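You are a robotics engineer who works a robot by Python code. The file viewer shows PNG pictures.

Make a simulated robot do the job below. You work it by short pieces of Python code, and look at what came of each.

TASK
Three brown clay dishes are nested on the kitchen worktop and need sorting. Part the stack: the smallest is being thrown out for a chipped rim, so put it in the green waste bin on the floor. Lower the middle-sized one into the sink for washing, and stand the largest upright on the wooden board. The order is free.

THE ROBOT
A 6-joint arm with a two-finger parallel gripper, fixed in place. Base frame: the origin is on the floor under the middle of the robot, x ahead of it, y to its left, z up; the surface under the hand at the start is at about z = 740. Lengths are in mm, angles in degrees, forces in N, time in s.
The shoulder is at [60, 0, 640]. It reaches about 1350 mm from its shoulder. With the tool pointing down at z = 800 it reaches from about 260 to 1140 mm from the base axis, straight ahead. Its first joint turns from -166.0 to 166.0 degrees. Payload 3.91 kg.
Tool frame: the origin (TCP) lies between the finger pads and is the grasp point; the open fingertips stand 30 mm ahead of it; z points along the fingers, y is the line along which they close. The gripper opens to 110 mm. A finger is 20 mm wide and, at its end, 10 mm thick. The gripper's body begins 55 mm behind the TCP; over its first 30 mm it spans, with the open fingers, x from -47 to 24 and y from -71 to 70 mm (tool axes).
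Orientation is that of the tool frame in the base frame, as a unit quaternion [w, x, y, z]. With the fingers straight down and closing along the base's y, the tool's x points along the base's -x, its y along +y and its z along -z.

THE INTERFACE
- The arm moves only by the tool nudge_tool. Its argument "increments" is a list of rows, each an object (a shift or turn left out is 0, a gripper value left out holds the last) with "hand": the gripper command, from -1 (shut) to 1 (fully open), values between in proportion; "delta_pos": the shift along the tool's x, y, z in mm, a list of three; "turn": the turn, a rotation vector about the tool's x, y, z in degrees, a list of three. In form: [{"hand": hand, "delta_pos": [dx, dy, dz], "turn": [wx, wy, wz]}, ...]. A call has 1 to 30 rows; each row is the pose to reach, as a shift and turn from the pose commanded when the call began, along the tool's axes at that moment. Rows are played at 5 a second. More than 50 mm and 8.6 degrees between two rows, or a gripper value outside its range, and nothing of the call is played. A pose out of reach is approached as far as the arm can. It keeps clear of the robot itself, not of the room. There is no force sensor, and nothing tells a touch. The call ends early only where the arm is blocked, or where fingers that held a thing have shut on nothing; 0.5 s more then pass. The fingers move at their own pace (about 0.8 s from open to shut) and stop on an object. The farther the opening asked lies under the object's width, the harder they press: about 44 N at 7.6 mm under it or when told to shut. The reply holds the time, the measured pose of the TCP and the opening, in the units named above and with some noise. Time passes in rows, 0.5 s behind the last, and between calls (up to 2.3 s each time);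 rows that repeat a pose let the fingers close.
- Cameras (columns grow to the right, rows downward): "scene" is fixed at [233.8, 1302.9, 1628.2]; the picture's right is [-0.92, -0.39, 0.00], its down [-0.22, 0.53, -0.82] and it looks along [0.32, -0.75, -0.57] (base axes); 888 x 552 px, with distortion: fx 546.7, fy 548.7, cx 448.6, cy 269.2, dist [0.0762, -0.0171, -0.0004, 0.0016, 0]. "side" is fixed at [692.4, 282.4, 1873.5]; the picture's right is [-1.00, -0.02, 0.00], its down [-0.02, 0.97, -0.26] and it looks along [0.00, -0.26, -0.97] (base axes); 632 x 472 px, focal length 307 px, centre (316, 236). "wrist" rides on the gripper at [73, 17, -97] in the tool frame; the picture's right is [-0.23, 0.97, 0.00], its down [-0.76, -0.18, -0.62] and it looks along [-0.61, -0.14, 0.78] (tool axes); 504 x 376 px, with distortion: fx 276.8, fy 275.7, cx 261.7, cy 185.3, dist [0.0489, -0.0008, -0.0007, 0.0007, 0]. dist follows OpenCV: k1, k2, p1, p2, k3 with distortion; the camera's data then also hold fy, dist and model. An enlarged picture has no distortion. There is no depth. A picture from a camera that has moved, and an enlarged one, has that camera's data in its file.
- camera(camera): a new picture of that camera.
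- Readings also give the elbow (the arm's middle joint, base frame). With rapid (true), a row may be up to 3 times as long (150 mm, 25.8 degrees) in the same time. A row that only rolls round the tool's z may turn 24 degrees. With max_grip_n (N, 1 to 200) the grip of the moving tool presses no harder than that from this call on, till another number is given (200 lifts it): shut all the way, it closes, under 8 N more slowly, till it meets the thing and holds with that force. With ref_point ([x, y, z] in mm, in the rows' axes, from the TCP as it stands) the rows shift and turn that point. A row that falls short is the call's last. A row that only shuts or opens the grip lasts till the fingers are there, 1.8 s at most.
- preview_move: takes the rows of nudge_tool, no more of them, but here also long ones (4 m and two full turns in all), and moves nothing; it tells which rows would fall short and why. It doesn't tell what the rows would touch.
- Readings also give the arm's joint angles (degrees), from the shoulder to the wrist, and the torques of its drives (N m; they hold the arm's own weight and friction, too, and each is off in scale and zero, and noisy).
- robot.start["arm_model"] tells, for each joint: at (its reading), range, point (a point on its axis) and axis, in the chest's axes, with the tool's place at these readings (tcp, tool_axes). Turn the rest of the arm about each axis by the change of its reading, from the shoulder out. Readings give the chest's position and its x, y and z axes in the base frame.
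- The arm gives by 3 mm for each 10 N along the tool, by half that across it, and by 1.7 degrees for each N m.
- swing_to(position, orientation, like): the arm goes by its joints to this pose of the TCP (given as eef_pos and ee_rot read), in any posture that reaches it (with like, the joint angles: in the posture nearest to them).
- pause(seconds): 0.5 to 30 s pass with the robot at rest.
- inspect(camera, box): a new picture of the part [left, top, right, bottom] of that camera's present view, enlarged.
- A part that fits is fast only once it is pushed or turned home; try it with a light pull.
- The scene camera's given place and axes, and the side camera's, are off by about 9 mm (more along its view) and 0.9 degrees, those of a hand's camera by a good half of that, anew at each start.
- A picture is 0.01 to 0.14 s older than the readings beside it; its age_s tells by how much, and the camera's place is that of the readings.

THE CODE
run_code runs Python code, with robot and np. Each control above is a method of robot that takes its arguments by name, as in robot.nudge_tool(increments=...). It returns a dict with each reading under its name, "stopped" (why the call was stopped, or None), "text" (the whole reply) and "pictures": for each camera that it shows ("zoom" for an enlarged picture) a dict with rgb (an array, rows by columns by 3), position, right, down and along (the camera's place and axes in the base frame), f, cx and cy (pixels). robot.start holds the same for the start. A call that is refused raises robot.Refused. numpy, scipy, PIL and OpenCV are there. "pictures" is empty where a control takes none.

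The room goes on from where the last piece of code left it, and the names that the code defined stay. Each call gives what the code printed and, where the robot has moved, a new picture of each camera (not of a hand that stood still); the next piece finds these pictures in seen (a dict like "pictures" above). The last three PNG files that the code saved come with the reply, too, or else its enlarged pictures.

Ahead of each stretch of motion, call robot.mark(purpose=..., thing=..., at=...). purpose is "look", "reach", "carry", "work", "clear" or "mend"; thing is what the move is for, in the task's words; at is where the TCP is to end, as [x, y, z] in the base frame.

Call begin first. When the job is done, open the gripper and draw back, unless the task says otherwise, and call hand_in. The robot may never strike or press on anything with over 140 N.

Request:
begin()

```text
The code runs in /workdir/runs/start0.
time: 0.0
eef_pos: [526.2, -276.0, 1236.8]
ee_rot: [0.0, 0.001, 1.0, 0.0]
grip_width: 110.0
joint angles: [30.7, -1.5, 0.0, 73.9, 0.0, 107.4, -30.7]
joint torques: [0.24, -20.97, -0.08, -20.81, -0.06, -0.03, 0.05]
elbow: [88.6, -16.7, 1235.9]
chest position: [61.2, -0.4, 640.5]
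chest axes: [[1.0, -0.0002, -0.0025], [0.0002, 1.0, 0.0009], [0.0025, -0.0009, 1.0]]
at 0 s; pictures: scene, wrist, side
```

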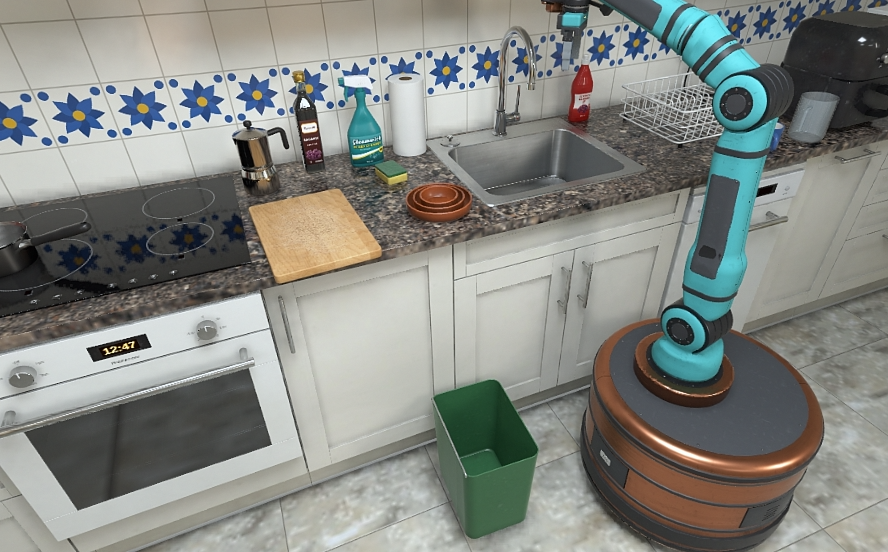

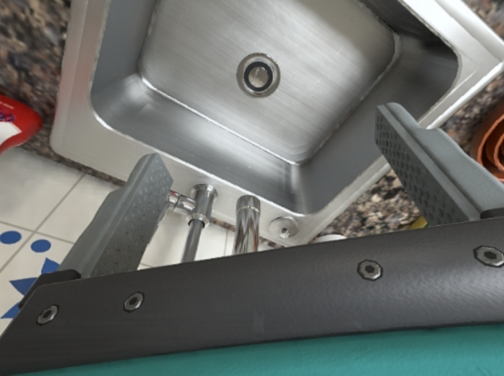

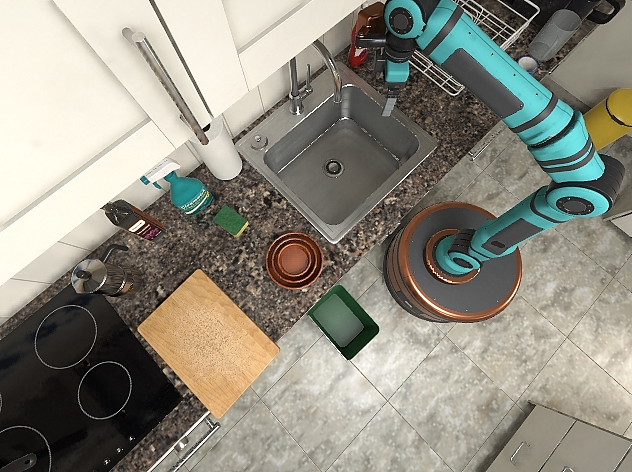

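```python
print(robot.start.keys())
print(robot.start['arm_model'])
for k,p in robot.start['pictures'].items():
    print(k,{a:b for a,b in p.items() if a!='rgb'})
r=robot.inspect(camera='scene',box=[390,165,490,235])
print(r['text'])
z1=r['pictures']['zoom']; print({a:b for a,b in z1.items() if a!='rgb'}, z1['rgb'].shape)
r=robot.inspect(camera='side',box=[250,225,340,295])
z2=r['pictures']['zoom']; print({a:b for a,b in z2.items() if a!='rgb'}, z2['rgb'].shape)
```

```text
dict_keys(['stopped', 'text', 'time', 'eef_pos', 'ee_rot', 'grip_width', 'joint angles', 'joint torques', 'elbow', 'chest position', 'chest axes', 'pictures', 'arm_model'])
{'at': [30.72, -1.52, 0.0, 73.89, 0.02, 107.44, -30.7], 'range': [[-164.0, 164.0], [-84.0, 118.0], [0.0, 0.0], [2.0, 147.0], [-164.0, 164.0], [-115.0, 115.0], [-172.0, 172.0]], 'point': [[-1.2, 0.5, -149.3], [-1.6, 0.6, 0.7], [-6.1, 3.2, 178.4], [23.1, -14.4, 594.6], [154.3, -92.4, 692.1], [458.9, -273.5, 805.7], [459.3, -273.7, 735.7]], 'axis': [[0.0025, -0.0009, -1.0], [0.5108, 0.8597, 0.0005], [0.0, 0.0, 0.0], [0.5108, 0.8597, 0.0005], [0.8185, -0.4866, 0.3054], [0.5108, 0.8597, 0.0008], [0.0055, -0.0024, -1.0]], 'slides': [False, False, False, False, False, False, False], 'tcp': [460.0, -274.0, 600.7], 'tool_axes': [[-1.0, 0.0003, -0.0055], [0.0003, 1.0, -0.0024], [0.0055, -0.0024, -1.0]]}
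scene {'position': array([ 233.8, 1302.9, 1628.2]), 'right': array([-0.9209, -0.3897,  0.    ]), 'down': array([-0.2237,  0.5286, -0.8189]), 'along': array([ 0.3191, -0.7542, -0.5739]), 'f': 546.7, 'cx': 448.6, 'cy': 269.2, 'fy': 548.7, 'dist': array([ 0.0762, -0.0171, -0.0004,  0.0016,  0.    ]), 'model': 'radial', 'age_s': 0.069}
wrist {'position': array([ 454.2, -258.8, 1334.4]), 'right': array([2.272e-01, 9.738e-01, 9.000e-04]), 'down': array([ 0.7615, -0.1782,  0.6232]), 'along': array([ 0.607 , -0.1409, -0.7821]), 'f': 276.8, 'cx': 261.7, 'cy': 185.3, 'fy': 275.7, 'dist': array([ 0.0489, -0.0008, -0.0007,  0.0007,  0.    ]), 'model': 'radial', 'age_s': 0.026}
side {'position': array([ 692.4,  282.4, 1873.5]), 'right': array([-0.9998, -0.0188,  0.    ]), 'down': array([-0.0182,  0.9664, -0.2563]), 'along': array([ 0.0048, -0.2563, -0.9666]), 'f': 306.6, 'cx': 316.0, 'cy': 236.0, 'age_s': 0.067}
7.90 times; it has an f, cx and cy of its own
{'position': array([ 233.8, 1302.9, 1628.2]), 'right': array([-0.9209, -0.3897,  0.    ]), 'down': array([-0.2237,  0.5286, -0.8189]), 'along': array([ 0.3191, -0.7542, -0.5739]), 'f': 4318.7, 'cx': 511.9, 'cy': 817.9, 'age_s': 0.069} (549, 888, 3)
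{'position': array([ 692.4,  282.4, 1873.5]), 'right': array([-0.9998, -0.0188,  0.    ]), 'down': array([-0.0182,  0.9664, -0.2563]), 'along': array([ 0.0048, -0.2563, -0.9666]), 'f': 2067.3, 'cx': 457.6, 'cy': 74.2, 'age_s': 0.067} (472, 632, 3)
at 0 s; pictures: 002_zoom.png, 003_zoom.png
```

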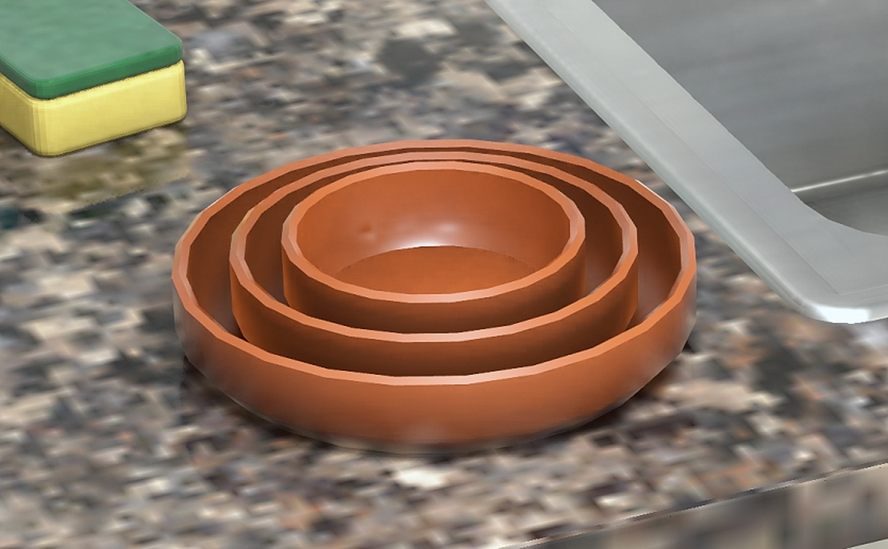

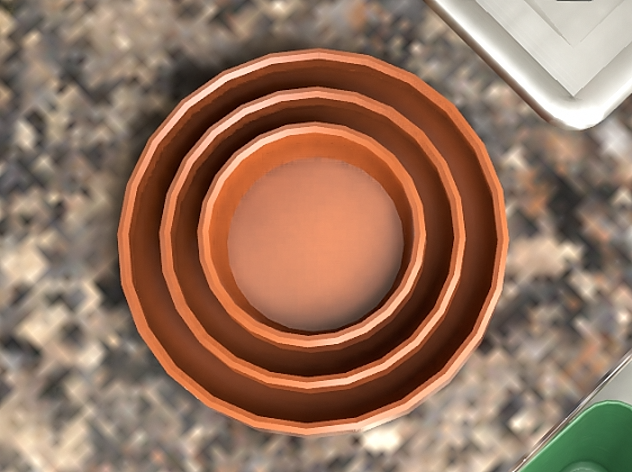

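```python
import cv2
from PIL import Image, ImageDraw
from scipy.spatial.transform import Rotation as Rot
from scipy.optimize import least_squares
np.set_printoptions(precision=2,suppress=True,linewidth=160)
def Kof(p): return np.array([[p['f'],0,p['cx']],[0,p.get('fy',p['f']),p['cy']],[0,0,1.]])
def Rof(p): return np.array([p['right'],p['down'],p['along']],float)
def ray(p,uv):
    d=np.array(p['dist'],float) if p.get('dist') is not None else np.zeros(5)
    n=cv2.undistortPoints(np.array([[uv]],float),Kof(p),d)[0,0]
    v=Rof(p).T@np.array([n[0],n[1],1.]); return np.array(p['position'],float),v/np.linalg.norm(v)
def onz(p,uv,z):
    o,v=ray(p,uv); return o+v*(z-o[2])/v[2]
def proj(p,X):
    X=np.atleast_2d(np.array(X,float)); c=(X-np.array(p['position']))@Rof(p).T
    d=np.array(p['dist'],float) if p.get('dist') is not None else np.zeros(5)
    return cv2.projectPoints(c,np.zeros(3),np.zeros(3),Kof(p),d)[0][:,0]
def tri(*obs):
    A=np.zeros((3,3));b=np.zeros(3);rs=[]
    for p,uv in obs:
        o,v=ray(p,uv);M=np.eye(3)-np.outer(v,v);A+=M;b+=M@o;rs.append((o,M))
    X=np.linalg.solve(A,b); return X,[round(float(np.linalg.norm(M@(X-o))),1) for o,M in rs]
S0=robot.start['pictures']
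print('large',tri((z1,(434,262)),(z2,(313.5,242))))
print('mid',tri((z1,(434,247)),(z2,(312.5,239))))
print('small',tri((z1,(434,232)),(z2,(312,235))))
zs={}
for n,c,b in [('sink_sc','scene',[420,105,660,225]),('sink_si','side',[225,40,450,250]),('sink_w','wrist',[30,0,504,290])]:
    zs[n]=robot.inspect(camera=c,box=b)['pictures']['zoom']
```

```text
large (array([762.24, 117.4 , 947.27]), [1.5, 1.5])
mid (array([762.35, 117.01, 952.7 ]), [1.5, 1.5])
small (array([762.43, 116.22, 957.94]), [1.7, 1.7])
at 0 s; pictures: 004_zoom.png, 005_zoom.png, 006_zoom.png
```

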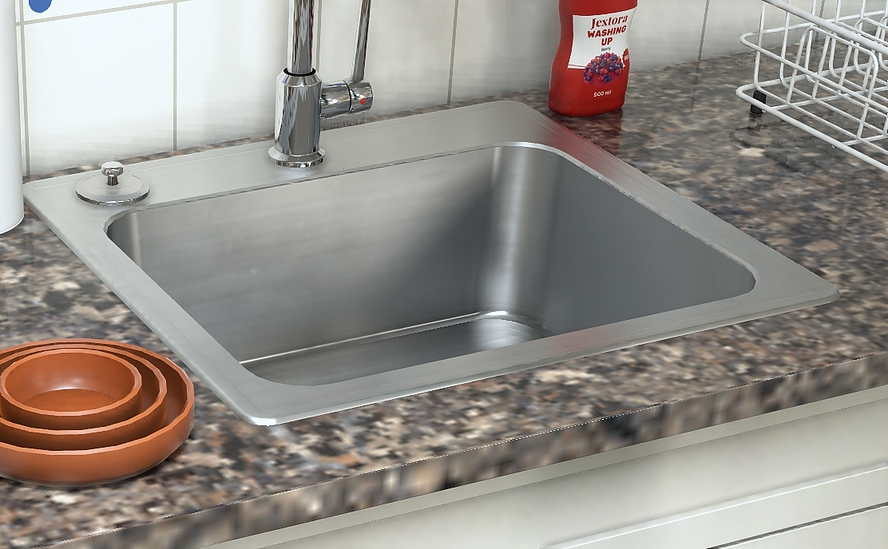

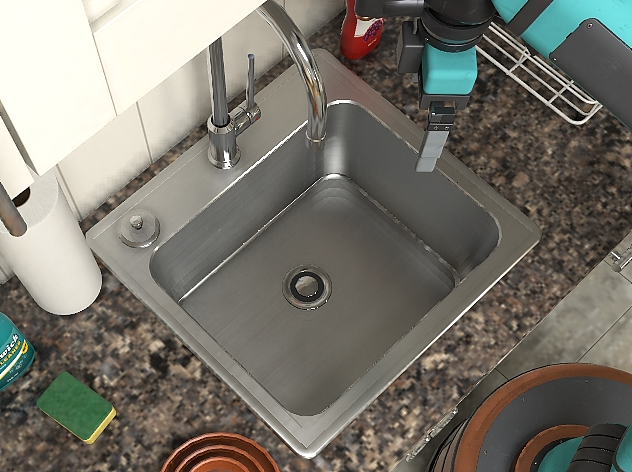

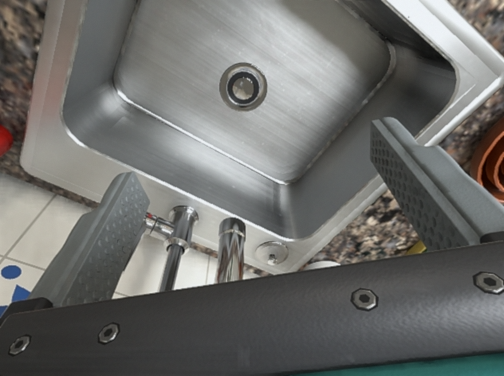

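```python
for n,c,b in [('board_sc','scene',[235,170,405,295]),('board_si','side',[120,255,300,425])]:
    zs[n]=robot.inspect(camera=c,box=b)['pictures']['zoom']
```

```text
at 0 s; pictures: 007_zoom.png, 008_zoom.png
```

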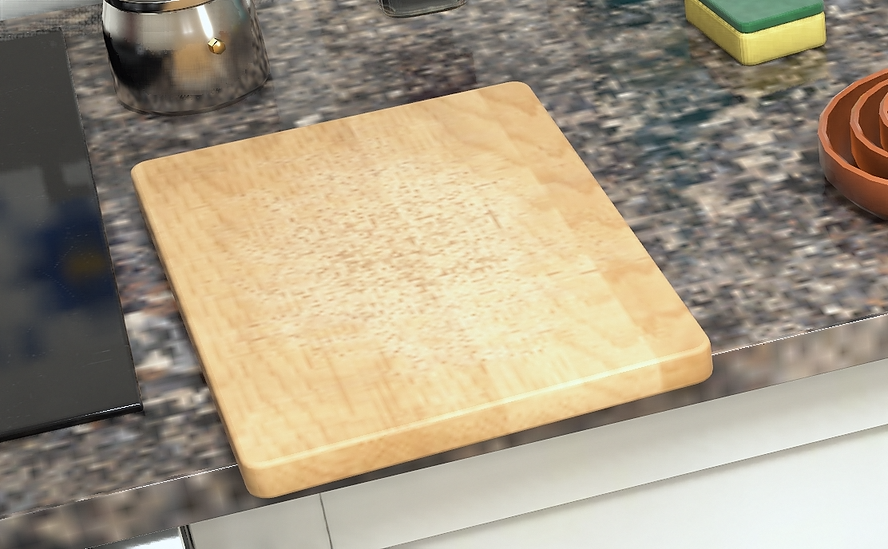

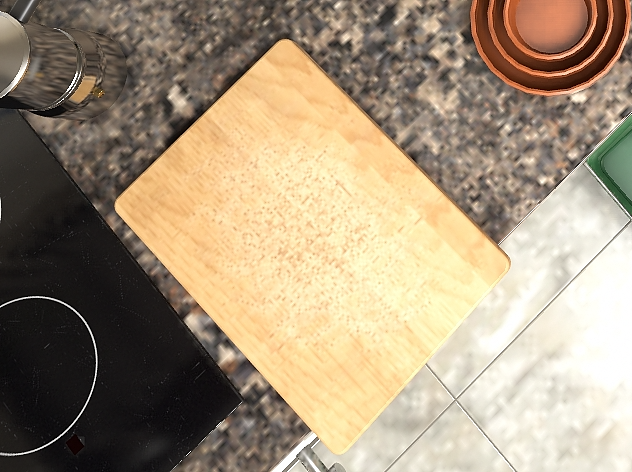

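```python
for n,c,b in [('bin_sc','scene',[400,365,580,550]),('bin_si','side',[295,275,395,370]),('dish_w','wrist',[404,80,504,200])]:
    zs[n]=robot.inspect(camera=c,box=b)['pictures']['zoom']
```

```text
at 0 s; pictures: 009_zoom.png, 010_zoom.png, 011_zoom.png
```

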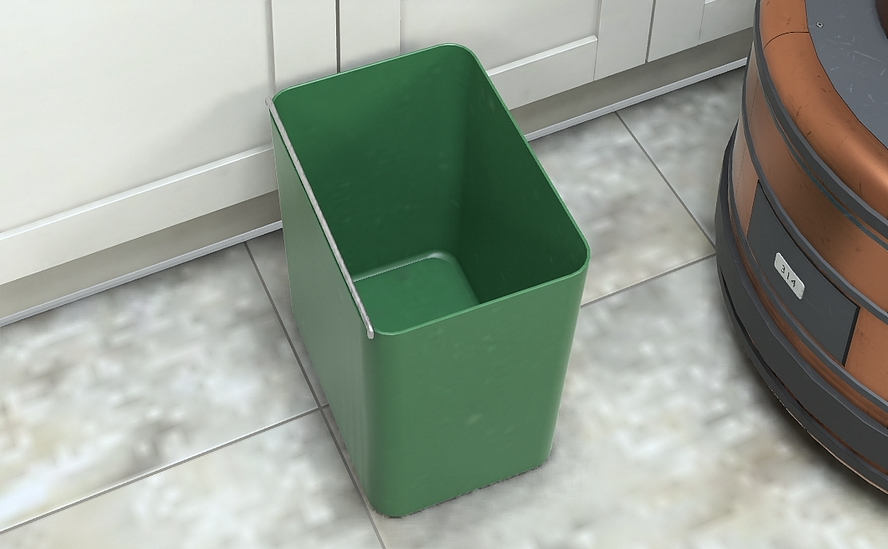

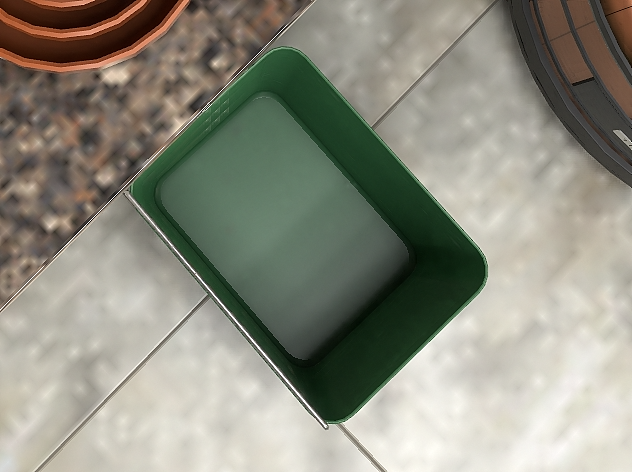

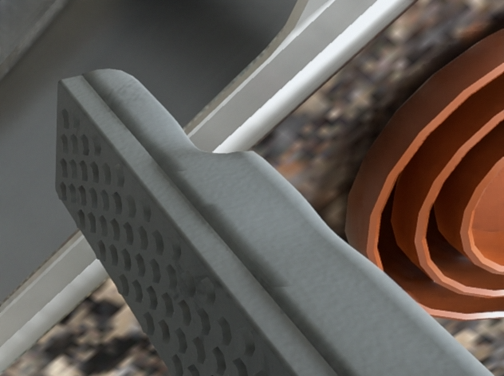

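```python
for n,c,b in [('hand_sc','scene',[490,0,650,100]),('hand_si','side',[330,10,460,130])]:
    zs[n]=robot.inspect(camera=c,box=b)['pictures']['zoom']
```

```text
at 0 s; pictures: 012_zoom.png, 013_zoom.png
```

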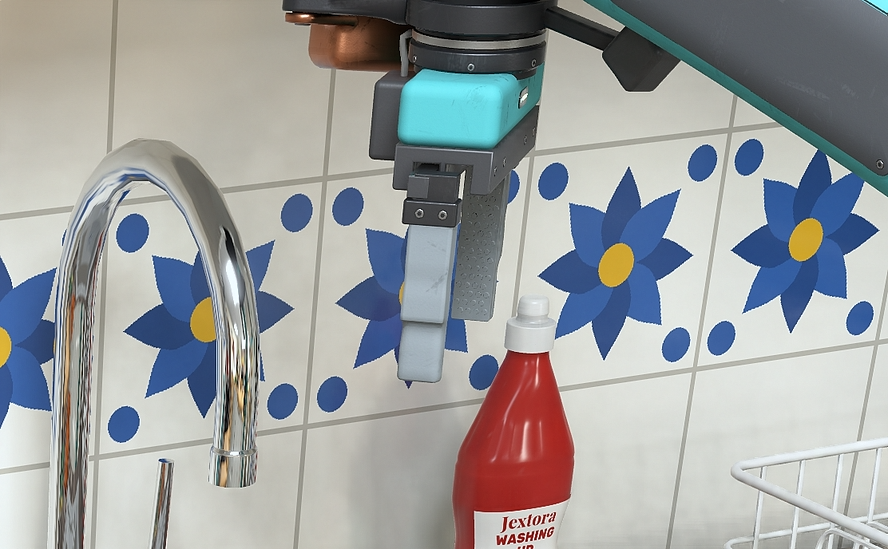

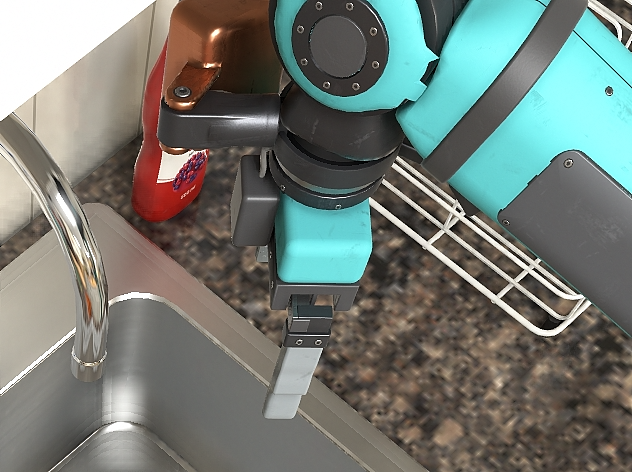

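```python
print('finger +y tip (true 526.2,-221..-211,1206.8)',tri((zs['hand_sc'],(419,381)),(zs['hand_si'],(279,418))))
print(proj(zs['hand_sc'],[[526.2,-211,1206.8],[526.2,-331,1206.8]]),proj(zs['hand_si'],[[526.2,-211,1206.8]]))
print('board')
for a,b in [((524,81),(287,37)),((131,165),(113,206)),((250,470),(338,457)),((713,348),(512,262))]:
    print(tri((zs['board_sc'],a),(zs['board_si'],b)))
print('bin')
for a,b in [((268,100),(126,192)),((371,336),(326,428)),((460,45),(287,46)),((589,258),(488,272))]:
    print(tri((zs['bin_sc'],a),(zs['bin_si'],b)))
print('bin bottom',tri((zs['bin_sc'],(447,254)),(zs['bin_si'],(266,93))))
print('sink outer')
for a,b,c in [((258,424),(308,459),None),((838,296),(541,236),None),((510,100),(322,49),(22,166)),((20,187),(86,237),None)]:
    print(tri((zs['sink_sc'],a),(zs['sink_si'],b)))
print('plug top',tri((zs['sink_sc'],(112,166)),(zs['sink_si'],(136,221))),tri((zs['sink_sc'],(112,166)),(zs['sink_w'],(273,260))),tri((zs['sink_si'],(136,221)),(zs['sink_w'],(273,260))))
print('drain',tri((zs['sink_w'],(243,86)),(zs['sink_si'],(307,287))))
print('spout',tri((zs['hand_sc'],(232,484)),(zs['hand_si'],(88,372))))
for z,uv in [(947,[(118,242),(509,242),(313,48),(313,436)]),(953,[(160,240),(466,240),(313,87),(313,391)]),(958,[(198,236),(426,236),(313,122),(313,348)])]:
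    P=[onz(z2,u,z) for u in uv]; print(np.linalg.norm(P[0]-P[1]),np.linalg.norm(P[2]-P[3]))
```

```text
finger +y tip (true 526.2,-221..-211,1206.8) (array([ 532.7 , -198.16, 1218.31]), [3.0, 3.0])
[[441.68 397.22]
 [494.74 335.5 ]] [[280.03 414.55]]
board
(array([1057.16,  143.27,  930.07]), [1.6, 1.6])
(array([1220.32,  326.09,  927.31]), [0.5, 0.5])
(array([955.76, 558.5 , 930.2 ]), [0.9, 0.9])
(array([794.4 , 374.6 , 932.45]), [1.5, 1.5])
bin
(array([733.59, 264.41, 342.26]), [4.2, 4.2])
(array([539.69, 475.4 , 341.98]), [4.7, 4.7])
(array([577.87, 121.  , 345.83]), [3.1, 3.1])
(array([384.66, 331.91, 353.88]), [5.2, 5.2])
bin bottom (array([575.21, 142.04,  28.36]), [8.0, 8.0])
sink outer
(array([640.96,  56.56, 920.66]), [1.7, 1.7])
(array([ 283.1 , -299.97,  932.39]), [1.0, 1.0])
(array([ 624.3 , -636.01,  935.43]), [5.1, 5.1])
(array([ 990.67, -293.74,  914.55]), [3.9, 3.9])
plug top (array([ 906.75, -305.8 ,  943.1 ]), [2.6, 2.6]) (array([ 909.06, -311.8 ,  936.42]), [4.6, 4.6]) (array([ 906.21, -312.17,  933.46]), [0.8, 0.8])
drain (array([ 630.8 , -308.05,  734.83]), [1.7, 1.7])
spout (array([ 646.3 , -301.87, 1126.22]), [3.0, 3.0])
177.46548424798414 178.48727625139742
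138.02126714177538 139.0129645055544
102.33217757622772 102.8704128758176
at 0 s; pictures: none, as the robot has not moved
```

```python
for n,c,b in [('arm_sc','scene',[560,0,840,180]),('arm_si','side',[430,80,632,300]),('base_sc','scene',[560,290,860,552])]:
    zs[n]=robot.inspect(camera=c,box=b)['pictures']['zoom']
```

```text
at 0 s; pictures: 014_zoom.png, 015_zoom.png, 016_zoom.png
```

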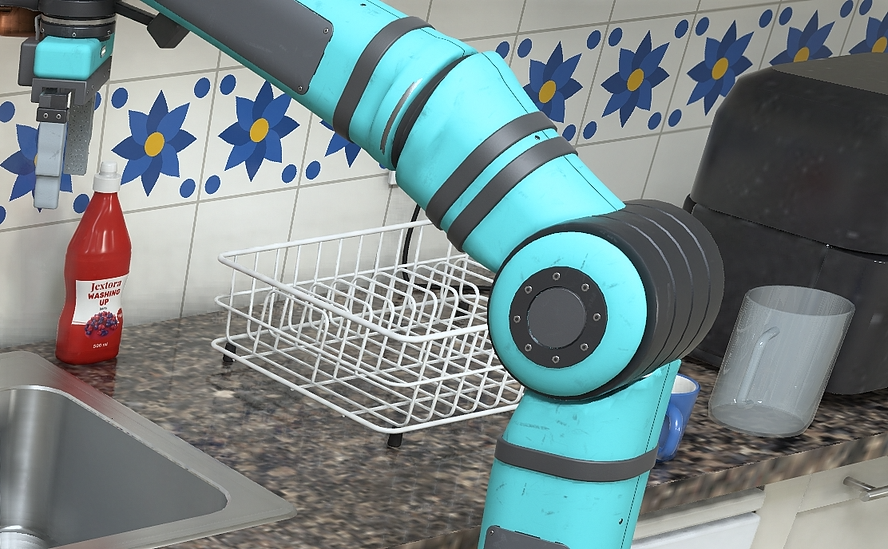

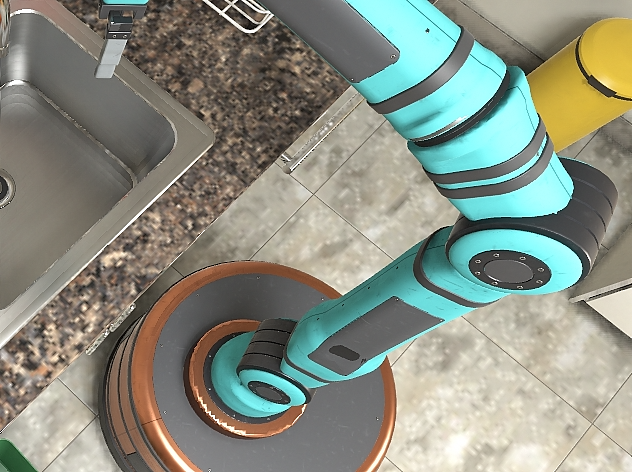

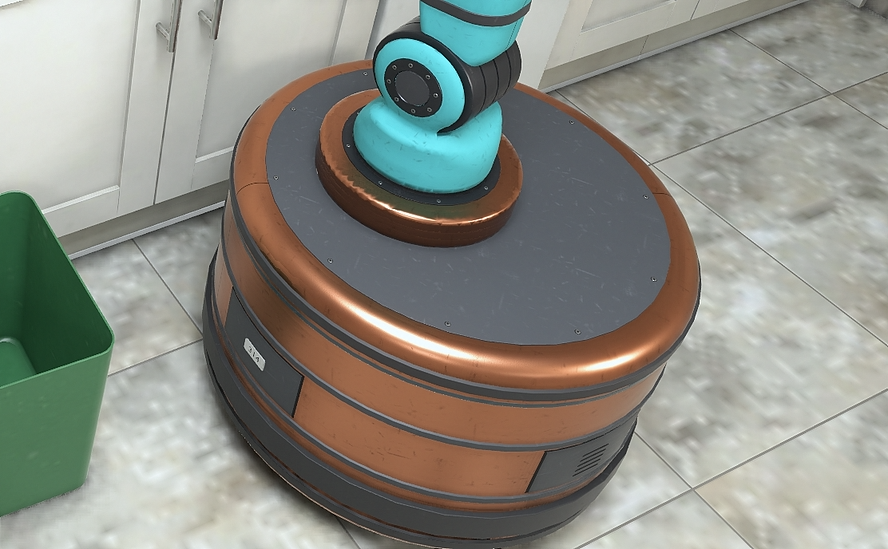

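```python
print('elbow cap',tri((zs['arm_sc'],(556,317)),(zs['arm_si'],(509,271))))
print('shoulder cap',tri((zs['base_sc'],(411,89)),(zs['arm_si'],(269,392))))
print('floor X',onz(zs['bin_sc'],(320,406),0),onz(zs['base_sc'],(693,489),0),onz(zs['base_sc'],(833,93),0),onz(zs['board_si'],(456,400),0))
print(proj(S0['side'],[onz(zs['base_sc'],(693,489),0),onz(zs['base_sc'],(833,93),0)]),proj(S0['scene'],onz(zs['board_si'],(456,400),0)))
for n,c,b in [('hob_sc','scene',[120,160,280,280]),('hob_si','side',[20,280,200,440]),('fl_sc','scene',[230,460,350,540])]:
    zs[n]=robot.inspect(camera=c,box=b)['pictures']['zoom']
```

```text
elbow cap (array([ 136.26,   39.4 , 1247.96]), [0.2, 0.2])
shoulder cap (array([106.76,  59.46, 659.74]), [1.8, 1.8])
floor X [634.64 352.95   0.  ] [-431.12  -23.25    0.  ] [ -789.38 -1118.14     0.  ] [991.94 725.97   0.  ]
[[499.75 269.4 ]
 [529.75 116.02]] [[284.41 568.69]]
at 0 s; pictures: 017_zoom.png, 018_zoom.png, 019_zoom.png
```

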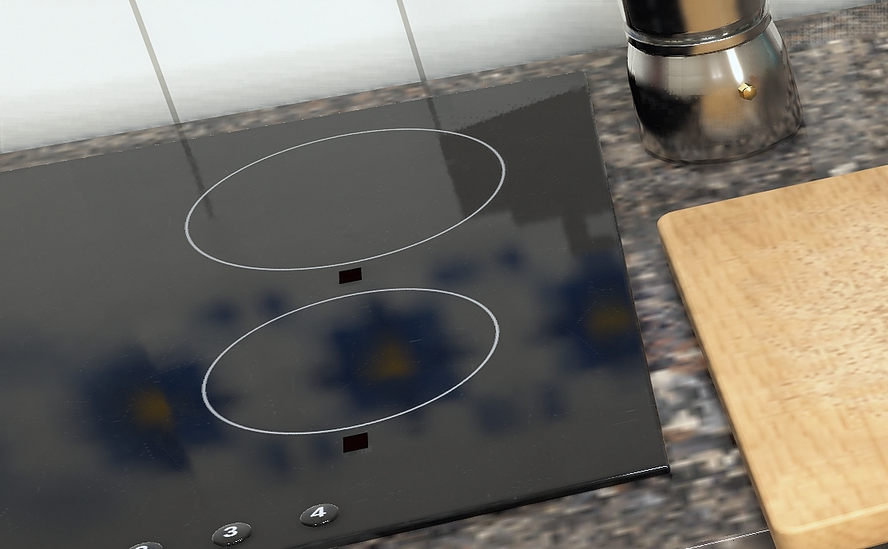

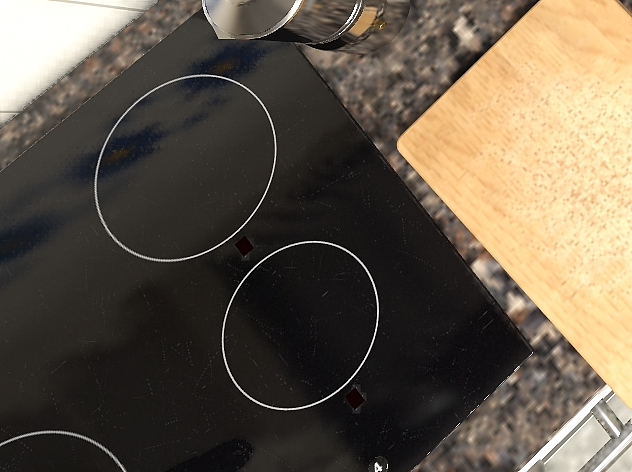

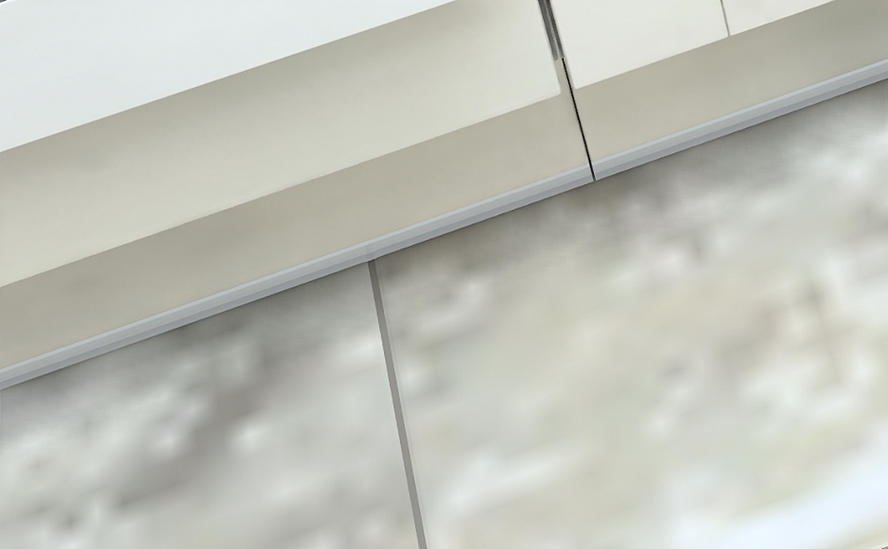

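```python
def orth(R):
    u,s,vt=np.linalg.svd(R); return u@vt
def adj(p,d):
    q=dict(p); R=orth(Rof(p)); 
    q['position']=np.array(p['position'])+R.T@d[:3]
    R=Rot.from_rotvec(np.radians(d[3:6])).as_matrix()@R
    q['right'],q['down'],q['along']=R; return q
def camid(p):
    z=p['position'][2]
    return 0 if abs(z-1628.2)<.01 else 1 if abs(z-1873.5)<.01 else 2
def pj(p,X):
    c=(np.atleast_2d(X)-p['position'])@Rof(p).T
    if p.get('dist') is not None: return proj(p,X)
    return np.c_[p['f']*c[:,0]/c[:,2]+p['cx'],p['f']*c[:,1]/c[:,2]+p['cy']]
PT={}
def add(n,*o): PT[n]=list(o)
add('elbow',(zs['arm_sc'],(556,317),1),(zs['arm_si'],(509,271),1))
add('shoulder',(zs['base_sc'],(411,89),1),(zs['arm_si'],(269,392),1))
add('f+',(zs['hand_sc'],(419,380),2),(zs['hand_si'],(279,417),2))
add('f-',(zs['hand_sc'],(473,319),2))
for i,(a,b) in enumerate([((522,83),(287,39)),((134,165),(115,206)),((252,468),(338,455)),((710,347),(510,262))]): add('b%d'%i,(zs['board_sc'],a,3),(zs['board_si'],b,2))
for i,(a,b) in enumerate([((268,100),(126,192)),((371,336),(326,428)),((462,46),(287,46)),((588,262),(488,272))]): add('n%d'%i,(zs['bin_sc'],a,2 if i<2 else 4),(zs['bin_si'],b,2 if i<2 else 4))
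for i,(a,b) in enumerate([((258,424),(308,459)),((838,296),(541,236)),((512,101),(320,49)),((22,187),(86,237))]): add('s%d'%i,(zs['sink_sc'],a,3),(zs['sink_si'],b,2))
PT['s2'].append((zs['sink_w'],(22,167),2))
for i,(a,b) in enumerate([((350,275),(245,246)),((355.5,442.5),(355.5,398)),((668,466),(532,352))]): add('h%d'%i,(zs['hob_sc'],a,1),(zs['hob_si'],b,1))
add('plug',(zs['sink_sc'],(112,166),1.5),(zs['sink_si'],(136,221),1.5),(zs['sink_w'],(273,260),1.5))
add('drain',(zs['sink_w'],(243,86),1),(zs['sink_si'],(307,287),1))
add('dL',(z1,(434,261),2),(z2,(313.5,242),1.5))
add('dM',(z1,(434,247),2),(z2,(312.5,239),1.5))
add('dS',(z1,(434,231),2),(z2,(312,235),1.5))
ax=np.array([0.5108,0.8597,0])
def cons(X):
    r=[]
    for n,c in [('elbow',[88,-16.6,1235.5]),('shoulder',[60,0,640])]:
        d=X[n]-c; r+=list((d-ax*(d@ax))/1.5)
    r+=list((X['f+']-[526.2,-214,1207.5])/[1,2,1.5]); r+=list((X['f-']-[526.2,-331,1206.8])/1)
    for g,s in [(['b0','b1','b2','b3'],.5),(['s0','s1','s2','s3'],.5),(['h0','h1','h2'],.5),(['n0','n1'],1),(['n2','n3'],1)]:
        z=np.array([X[k][2] for k in g]); r+=list((z-z.mean())/s)
    return r
EXTRA=[]
def BA():
    names=list(PT)
    X0=[tri(*[(p,u) for p,u,s in PT[n]])[0] if len(PT[n])>1 else np.array([526.2,-331,1206.8]) for n in names]
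    def res(x):
        D=x[:18].reshape(3,6); X=dict(zip(names,x[18:].reshape(-1,3)))
        r=list((D/np.array([[5,5,8,.55,.55,.55]]*2+[[3,3,4,.3,.3,.3]])).ravel())
        cache={}
        for n in names:
            for p,u,s in PT[n]:
                if id(p) not in cache: cache[id(p)]=adj(p,D[camid(p)])
                r+=list((pj(cache[id(p)],X[n])[0]-u)/s)
        r+=cons(X)
        # floor crossing next to the bin
        F=onz(adj(zs['bin_sc'],D[0]),(320,406),0); q=adj(zs['bin_si'],D[1]); u=pj(q,F)[0]
        for a,b in [((38,470),(495,2))]:
            a=np.array(a,float);b=np.array(b,float);t=(b-a)/np.linalg.norm(b-a); r.append((t[0]*(u-a)[1]-t[1]*(u-a)[0])/1.5)
        for f in EXTRA: r+=list(f(D,X))
        return np.array(r)
    s=least_squares(res,np.r_[np.zeros(18),np.ravel(X0)],x_scale='jac')
    return s.x[:18].reshape(3,6),dict(zip(names,s.x[18:].reshape(-1,3))),s
D,X,s=BA(); print(D,2*s.cost,len(s.fun)-len(s.x))
for k,v in X.items(): print(k,v)
def C(p): return adj(p,D[camid(p)])
```

```text
[[  2.38   4.8  -14.1    0.13   0.03  -0.77]
 [ -2.41   0.32  -3.91  -0.01  -0.21   0.01]
 [ -0.48   0.24   1.44   0.05   0.04  -0.04]] 18.50311602201046 54
elbow [ 120.84   34.67 1236.45]
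shoulder [ 94.98  58.01 639.74]
f+ [ 525.91 -212.08 1206.89]
f- [ 525.58 -331.11 1206.78]
b0 [1056.56  145.55  927.87]
b1 [1218.37  326.8   927.91]
b2 [957.09 559.43 927.9 ]
b3 [795.92 376.37 927.87]
n0 [734.13 266.34 326.49]
n1 [538.48 480.87 326.38]
n2 [574.65 121.19 327.59]
n3 [380.09 335.34 327.66]
s0 [637.74  54.   910.62]
s1 [ 270.39 -316.32  910.67]
s2 [ 620.14 -667.79  910.63]
s3 [ 987.24 -297.16  910.57]
h0 [1361.57  425.96  912.36]
h1 [1228.7   558.62  912.49]
h2 [1064.74  516.01  912.33]
plug [ 904.94 -313.21  934.25]
drain [ 629.58 -307.84  739.12]
dL [760.44 115.97 940.34]
dM [760.56 115.49 945.42]
dS [760.58 114.75 951.14]
at 0 s; pictures: none, as the robot has not moved
```

```python
ZT=908
E=[onz(C(zs['bin_si']),(0,312),ZT),onz(C(zs['bin_si']),(316,0),ZT),onz(C(zs['board_si']),(500,244),ZT),onz(C(zs['sink_si']),(385,470),ZT),onz(C(zs['sink_si']),(630,232),ZT),onz(C(zs['board_si']),(268,470),ZT)]
E=np.array(E);print(E)
u_=np.linalg.svd(E[:,:2]-E[:,:2].mean(0))[2][0]; u_*=np.sign(u_[0]); U=np.r_[u_,0]; N=np.array([-U[1],U[0],0]); print('U',U,np.degrees(np.arctan2(U[1],U[0])),'edge N',E@N)
def un(P): P=np.array(P); return np.array([P@U,P@N,P[...,2]]).T
for k in ['n0','n1','n2','n3','s0','s1','s2','s3','drain','dL','b0','b1','b2','b3']: print(k,un(X[k]))
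print('bin top edges')
for uv in [(150,165),(255,60),(315,62),(475,243),(478,295),(352,416),(310,402),(142,205)]: print(un(onz(C(zs['bin_si']),uv,327)))
print('bin floor edges')
for uv in [(168,175),(243,102),(285,103),(405,241),(405,272),(322,353),(290,352),(163,210)]: print(un(onz(C(zs['bin_si']),uv,8)))
print('bin floor', tri((C(zs['bin_sc']),(444,253)),(C(zs['bin_si']),(266,93))))
print('basin top')
for uv in [(175,230),(300,125),(370,113),(490,215),(485,262),(335,402),(275,402),(157,285)]: print(un(onz(C(zs['sink_si']),uv,910)))
print('basin floor')
for uv in [(200,281),(305,193),(360,192),(450,272),(190,315),(260,385)]: print(un(onz(C(zs['sink_si']),uv,745)))
print('spout',un(tri((C(zs['hand_sc']),(232,484)),(C(zs['hand_si']),(88,372)))[0]))
T0=np.array([526.2,-276,1236.8])
print('copper screw',tri((C(zs['hand_sc']),(297,12)),(C(zs['hand_si']),(180,140))))
def ony(p,uv,y):
    o,v=ray(p,uv); return o+v*(y-o[1])/v[1]
for uv in [(157,130),(170,10),(165,90),(230,225),(275,150),(400,150)]: print(uv,[ony(C(zs['hand_si']),uv,y)-T0 for y in (-236,-276,-316)])
for uv in [(283,15),(310,60),(380,72),(680,62),(648,92),(369,155)]: print(uv,[ony(C(zs['hand_sc']),uv,y)-T0 for y in (-236,-276,-316)])
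zs['wr_si']=robot.inspect(camera='side',box=[335,0,475,90])['pictures']['zoom']
zs['dl']=robot.inspect(camera='scene',box=[402,178,442,226])['pictures']['zoom']
zs['fin']=robot.inspect(camera='scene',box=[550,20,595,75])['pictures']['zoom']
```

```text
[[ 794.07  344.89  908.  ]
 [ 601.77  152.46  908.  ]
 [ 808.72  359.64  908.  ]
 [ 526.21   67.22  908.  ]
 [ 127.64 -326.44  908.  ]
 [1032.15  580.12  908.  ]]
U [0.71 0.71 0.  ] 45.16065847828165 edge N [-319.88 -319.21 -319.87 -325.73 -320.69 -322.83]
n0 [ 706.51 -332.77  326.49]
n1 [720.67 -42.75 326.38]
n2 [ 491.13 -322.02  327.59]
n3 [505.8  -33.07 327.66]
s0 [ 487.98 -414.14  910.62]
s1 [ -33.64 -414.78  910.67]
s2 [ -36.25 -910.61  910.63]
s3 [ 485.41 -909.58  910.57]
drain [ 225.65 -663.49  739.12]
dL [ 618.43 -457.44  940.34]
b0 [ 848.21 -646.57  927.87]
b1 [1090.83 -633.5   927.91]
b2 [1071.55 -284.19  927.9 ]
b3 [ 828.1  -298.99  927.87]
bin top edges
[ 672.25 -334.98  327.  ]
[ 524.72 -335.55  327.  ]
[ 482.68 -292.02  327.  ]
[495.4  -59.89 327.  ]
[528.89 -24.74 327.  ]
[695.6  -33.44 327.  ]
[715.39 -70.08 327.  ]
[ 704.5  -312.84  327.  ]
bin floor edges
[ 661.02 -320.39    8.  ]
[ 536.38 -318.9     8.  ]
[ 500.8  -282.75    8.  ]
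[512.83 -71.15   8.  ]
[538.21 -46.96   8.  ]
[672.43 -51.96   8.  ]
[698.29 -78.58   8.  ]
[ 693.35 -295.53    8.  ]
bin floor (array([575.87, 143.89,   6.77]), [0.7, 0.7])
basin top
[ 375.54 -823.1   910.  ]
[  95.7  -824.62  910.  ]
[  -4.68 -760.49  910.  ]
[  -3.18 -494.83  910.  ]
[  65.29 -445.36  910.  ]
[ 397.63 -447.5   910.  ]
[ 461.22 -509.02  910.  ]
[ 459.7  -771.49  910.  ]
basin floor
[ 358.96 -805.08  745.  ]
[  93.46 -802.07  745.  ]
[  17.48 -731.74  745.  ]
[  19.65 -502.36  745.  ]
[ 417.17 -768.27  745.  ]
[ 419.07 -586.27  745.  ]
spout [ 228.73 -677.14 1114.06]
copper screw (array([ 611.93, -267.38, 1358.02]), [2.5, 2.5])
(157, 130) [array([100.77,  40.  , 158.01]), array([ 95.55,   0.  , 120.89]), array([ 90.33, -40.  ,  83.77])]
(170, 10) [array([102.72,  40.  , 220.06]), array([ 97.65,   0.  , 187.71]), array([ 92.58, -40.  , 155.36])]
(165, 90) [array([ 99.71,  40.  , 180.21]), array([ 94.41,   0.  , 144.79]), array([ 89.11, -40.  , 109.38])]
(230, 225) [array([53.66, 40.  , 99.19]), array([44.82,  0.  , 57.54]), array([ 35.98, -40.  ,  15.89])]
(275, 150) [array([ 39.81,  40.  , 147.57]), array([ 29.9 ,   0.  , 109.65]), array([ 19.99, -40.  ,  71.72])]
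(400, 150) [array([-22.94,  40.  , 148.89]), array([-37.68,   0.  , 111.06]), array([-52.42, -40.  ,  73.23])]
(283, 15) [array([ 86.96,  40.  , 123.78]), array([ 96.94,   0.  , 116.77]), array([106.92, -40.  , 109.77])]
(310, 60) [array([ 72.25,  40.  , 105.07]), array([81.85,  0.  , 97.57]), array([ 91.45, -40.  ,  90.08])]
(380, 72) [array([ 38.3 ,  40.  , 101.87]), array([47.02,  0.  , 94.3 ]), array([ 55.75, -40.  ,  86.72])]
(680, 62) [array([-98.55,  40.  , 114.38]), array([-93.35,   0.  , 107.13]), array([-88.16, -40.  ,  99.88])]
(648, 92) [array([-86.24,  40.  , 100.96]), array([-80.72,   0.  ,  93.37]), array([-75.21, -40.  ,  85.77])]
(369, 155) [array([39.82, 40.  , 65.1 ]), array([48.59,  0.  , 56.58]), array([ 57.35, -40.  ,  48.05])]
at 0 s; pictures: 020_zoom.png, 021_zoom.png, 022_zoom.png
```

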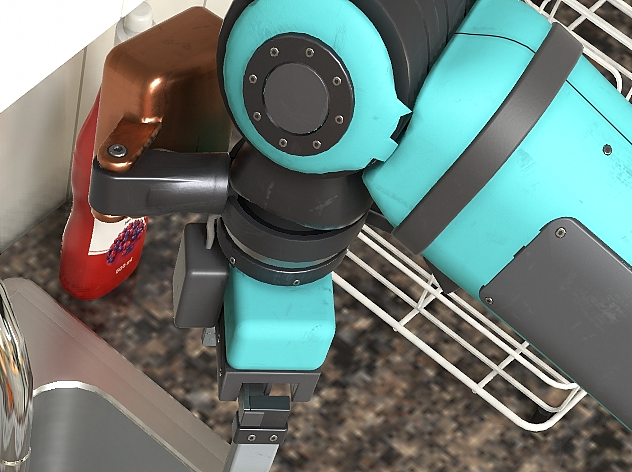

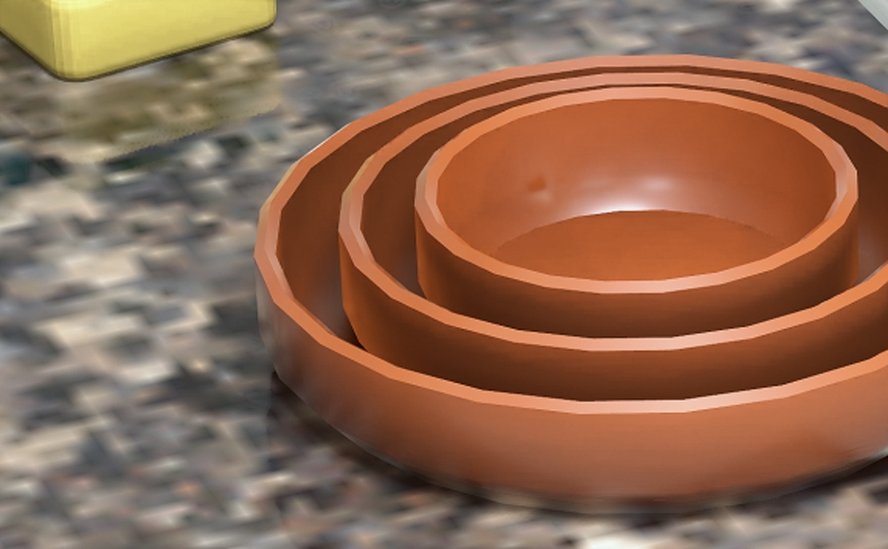

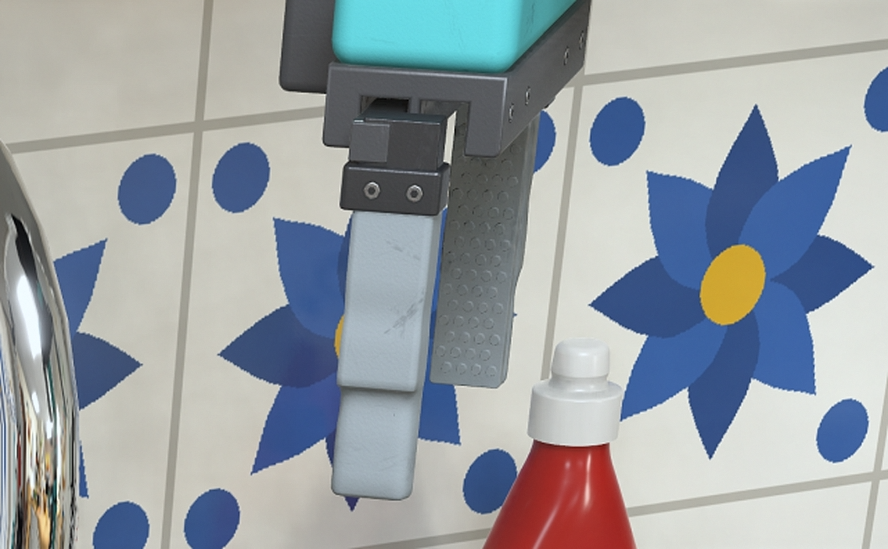

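```python
def q2R(q): return Rot.from_quat([q[1],q[2],q[3],q[0]]).as_matrix()
R0=q2R(robot.start['ee_rot'])
pw=zs['dish_w']
for uv in [(58,82),(82,75),(110,69),(135,78),(195,148),(215,153),(250,152),(330,230),(380,270)]:
    o,v=ray(pw,uv); o=R0.T@(o-T0); v=R0.T@v; print(uv,o+v*(10-o[0])/v[0])
for z in (1400,1450,1500,1600):
    print(z,[un(onz(C(S0['side']),uv,z)) for uv in [(247,92),(175,148),(355,5),(205,140)]])
def Ryaw(a):
    a=np.radians(a); x=np.array([np.cos(a),np.sin(a),0]); z=np.array([0,0,-1.]); return np.c_[x,np.cross(z,x),z]
CMD={'p':T0.copy(),'R':Ryaw(180.0),'h':1.0}
def hand(w): return float(np.clip(-1+2*w/110,-1,1))
def bez(P,n=400):
    from math import comb
    P=np.array(P,float);t=np.linspace(0,1,n)[:,None];k=len(P)-1
    return sum(comb(k,i)*t**i*(1-t)**(k-i)*P[i] for i in range(k+1))
def sm(t): t=np.clip(t,0,1); return t*t*(3-2*t)
def plan(path,n,R1=None,h1=None,rw=(0,1),hw=(0,1),ramp=(.25,.35)):
    path=np.array(path); L=np.r_[0,np.cumsum(np.linalg.norm(np.diff(path,axis=0),axis=1))]
    tt=np.linspace(0,1,1001); v=np.minimum(sm(tt/ramp[0]),sm((1-tt)/ramp[1]))+.04; S=np.cumsum(v); S=(S-S[0])/(S[-1]-S[0])
    R1=CMD['R'] if R1 is None else R1; h1=CMD['h'] if h1 is None else h1
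    rv=Rot.from_matrix(CMD['R'].T@R1).as_rotvec(); out=[]
    for i in range(1,n+1):
        t=i/n; s=np.interp(t,tt,S)*L[-1]
        p=np.array([np.interp(s,L,path[:,k]) for k in range(3)])
        R=CMD['R']@Rot.from_rotvec(rv*sm((t-rw[0])/(rw[1]-rw[0]))).as_matrix()
        h=CMD['h']+(h1-CMD['h'])*np.clip((t-hw[0])/(hw[1]-hw[0]),0,1)
        out.append((p,R,float(h)))
    return out
def rows(P):
    return [{'hand':h,'delta_pos':[float(a) for a in CMD['R'].T@(p-CMD['p'])],'turn':[float(a) for a in np.degrees(Rot.from_matrix(CMD['R'].T@R).as_rotvec())]} for p,R,h in P]
def steps(P):
    Q=[(CMD['p'],CMD['R'],0)]+P
    return max(np.linalg.norm(a[0]-b[0]) for a,b in zip(Q,Q[1:])),max(np.degrees(Rot.from_matrix(a[1].T@b[1]).magnitude()) for a,b in zip(Q,Q[1:]))
LOG=[]
def go(P,**k):
    r=robot.nudge_tool(increments=rows(P),**k)
    CMD['p'],CMD['R'],CMD['h']=P[-1][0].copy(),P[-1][1].copy(),P[-1][2]
    LOG.append(r); print(r['text']); print('stopped',r['stopped'],'cmd',CMD['p'],'err',np.array(r['eef_pos'])-CMD['p'],np.degrees(Rot.from_matrix(CMD['R'].T@q2R(r['ee_rot'])).as_rotvec()))
    return r
YAW=132.3; RG=Ryaw(YAW); ey=RG[:,1]; ex=RG[:,0]; ez=np.array([0,0,1.])
H=X['dS']+44*ey; H[2]=1008
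P=plan(bez([CMD['p'],CMD['p']+[90,200,-40],H+[0,0,130],H]),18,RG,hand(16),rw=(0,.85),hw=(.1,.7))
print(steps(P)); print(robot.preview_move(increments=rows(P))['text'])
print(np.array([un(p) for p,_,_ in P]))
for i in range(3): print(robot.camera(camera='wrist')['text'])
```

```text
(58, 82) [10.   56.16 24.81]
(82, 75) [10.   59.72 25.41]
(110, 69) [10.   63.64 25.45]
(135, 78) [10.   65.52 21.19]
(195, 148) [10.   64.77  0.26]
(215, 153) [10.   66.24 -1.69]
(250, 152) [10.   69.62 -2.92]
(330, 230) [ 10.    69.47 -20.13]
(380, 270) [ 10.    70.09 -27.56]
1400 [array([ 502.15, -667.01, 1400.  ]), array([ 667.64, -666.59, 1400.  ]), array([ 210.11, -673.15, 1400.  ]), array([ 620.26, -642.68, 1400.  ])]
1450 [array([ 521.95, -627.78, 1450.  ]), array([ 670.1, -627.4, 1450. ]), array([ 260.51, -633.28, 1450.  ]), array([ 627.69, -606.  , 1450.  ])]
1500 [array([ 541.75, -588.55, 1500.  ]), array([ 672.56, -588.22, 1500.  ]), array([ 310.91, -593.4 , 1500.  ]), array([ 635.11, -569.31, 1500.  ])]
1600 [array([ 581.35, -510.08, 1600.  ]), array([ 677.48, -509.84, 1600.  ]), array([ 411.7 , -513.65, 1600.  ]), array([ 649.96, -495.95, 1600.  ])]
(np.float64(45.16891255883543), np.float64(4.6680135593901815))
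every row is in reach
[[ 178.73 -566.46 1236.14]
 [ 191.01 -561.98 1233.73]
 [ 216.21 -553.28 1228.75]
 [ 253.16 -541.57 1221.23]
 [ 295.46 -529.44 1212.19]
 [ 338.14 -518.37 1202.4 ]
 [ 380.86 -508.27 1191.73]
 [ 423.47 -499.06 1179.92]
 [ 465.82 -490.67 1166.65]
 [ 507.67 -483.06 1151.45]
 [ 548.6  -476.23 1133.64]
 [ 587.8  -470.25 1112.13]
 [ 621.94 -465.49 1086.51]
 [ 645.64 -462.46 1059.22]
 [ 657.35 -461.08 1035.09]
 [ 660.96 -460.67 1018.72]
 [ 661.57 -460.61 1010.72]
 [ 661.61 -460.6  1008.  ]]
taken
taken
taken
at 0 s; pictures: scene, wrist, side
```

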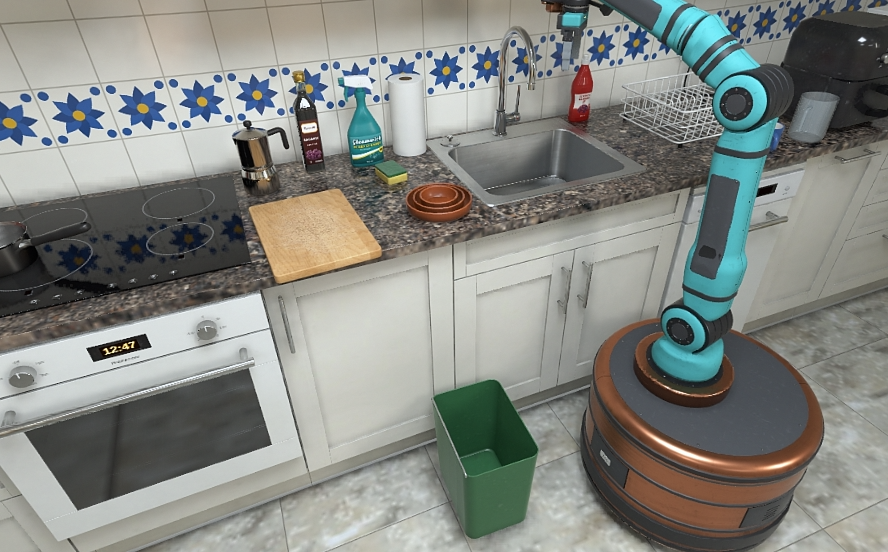

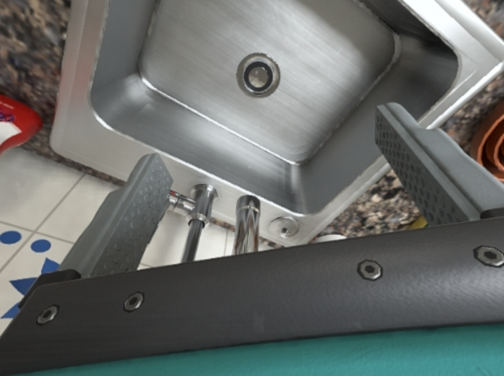

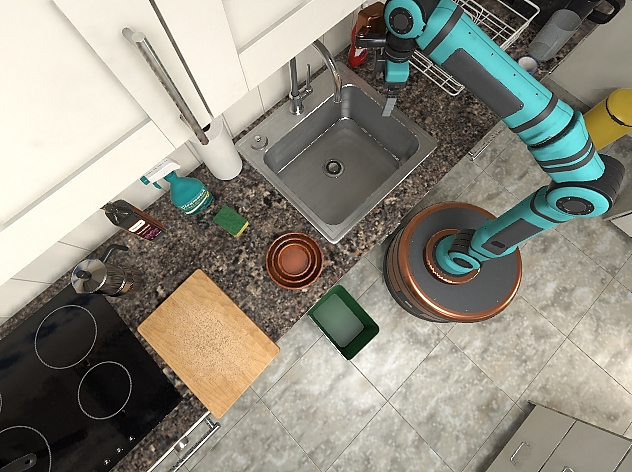

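```python
G=H.copy(); G[2]=962
robot.mark(purpose='reach',thing='smallest clay dish',at=[float(a) for a in G])
P=plan(bez([CMD['p'],CMD['p']+[55,200,-65],H+[0,0,120],H]),18,RG,hand(16),rw=(0,.85),hw=(.1,.7))
print(steps(P))
r=go(P)
zs['h1_w']=robot.inspect(camera='wrist',box=[40,20,380,274])['pictures']['zoom']
zs['h1_sc']=robot.inspect(camera='scene',box=[380,155,500,230])['pictures']['zoom']
zs['h1_si']=robot.inspect(camera='side',box=[230,205,350,315])['pictures']['zoom']
```

```text
(np.float64(44.81193842779907), np.float64(4.6680135593901815))
time: 4.7
eef_pos: [792.4, 144.7, 1009.8]
ee_rot: [0.0, 0.404, 0.915, 0.0]
grip_width: 16.0
joint angles: [-11.2, 14.4, 0.0, 78.8, -0.1, 86.5, 58.8]
joint torques: [0.54, -36.69, -1.06, -22.68, -0.11, 0.11, -0.01]
elbow: [250.9, 40.7, 1203.5]
joints allow a turn about the tool's z of: [110.0, -230.0]
chest position: [62.2, -0.1, 639.8]
chest axes: [[1.0, 0.0, -0.0041], [0.0, 1.0, -0.0006], [0.0041, 0.0006, 1.0]]
stopped None cmd [ 793.13  144.36 1008.  ] err [-0.73  0.34  1.8 ] [ 0.    0.   -0.05]
at 5 s; pictures: scene, wrist, side, 029_zoom.png, 030_zoom.png, 031_zoom.png
```

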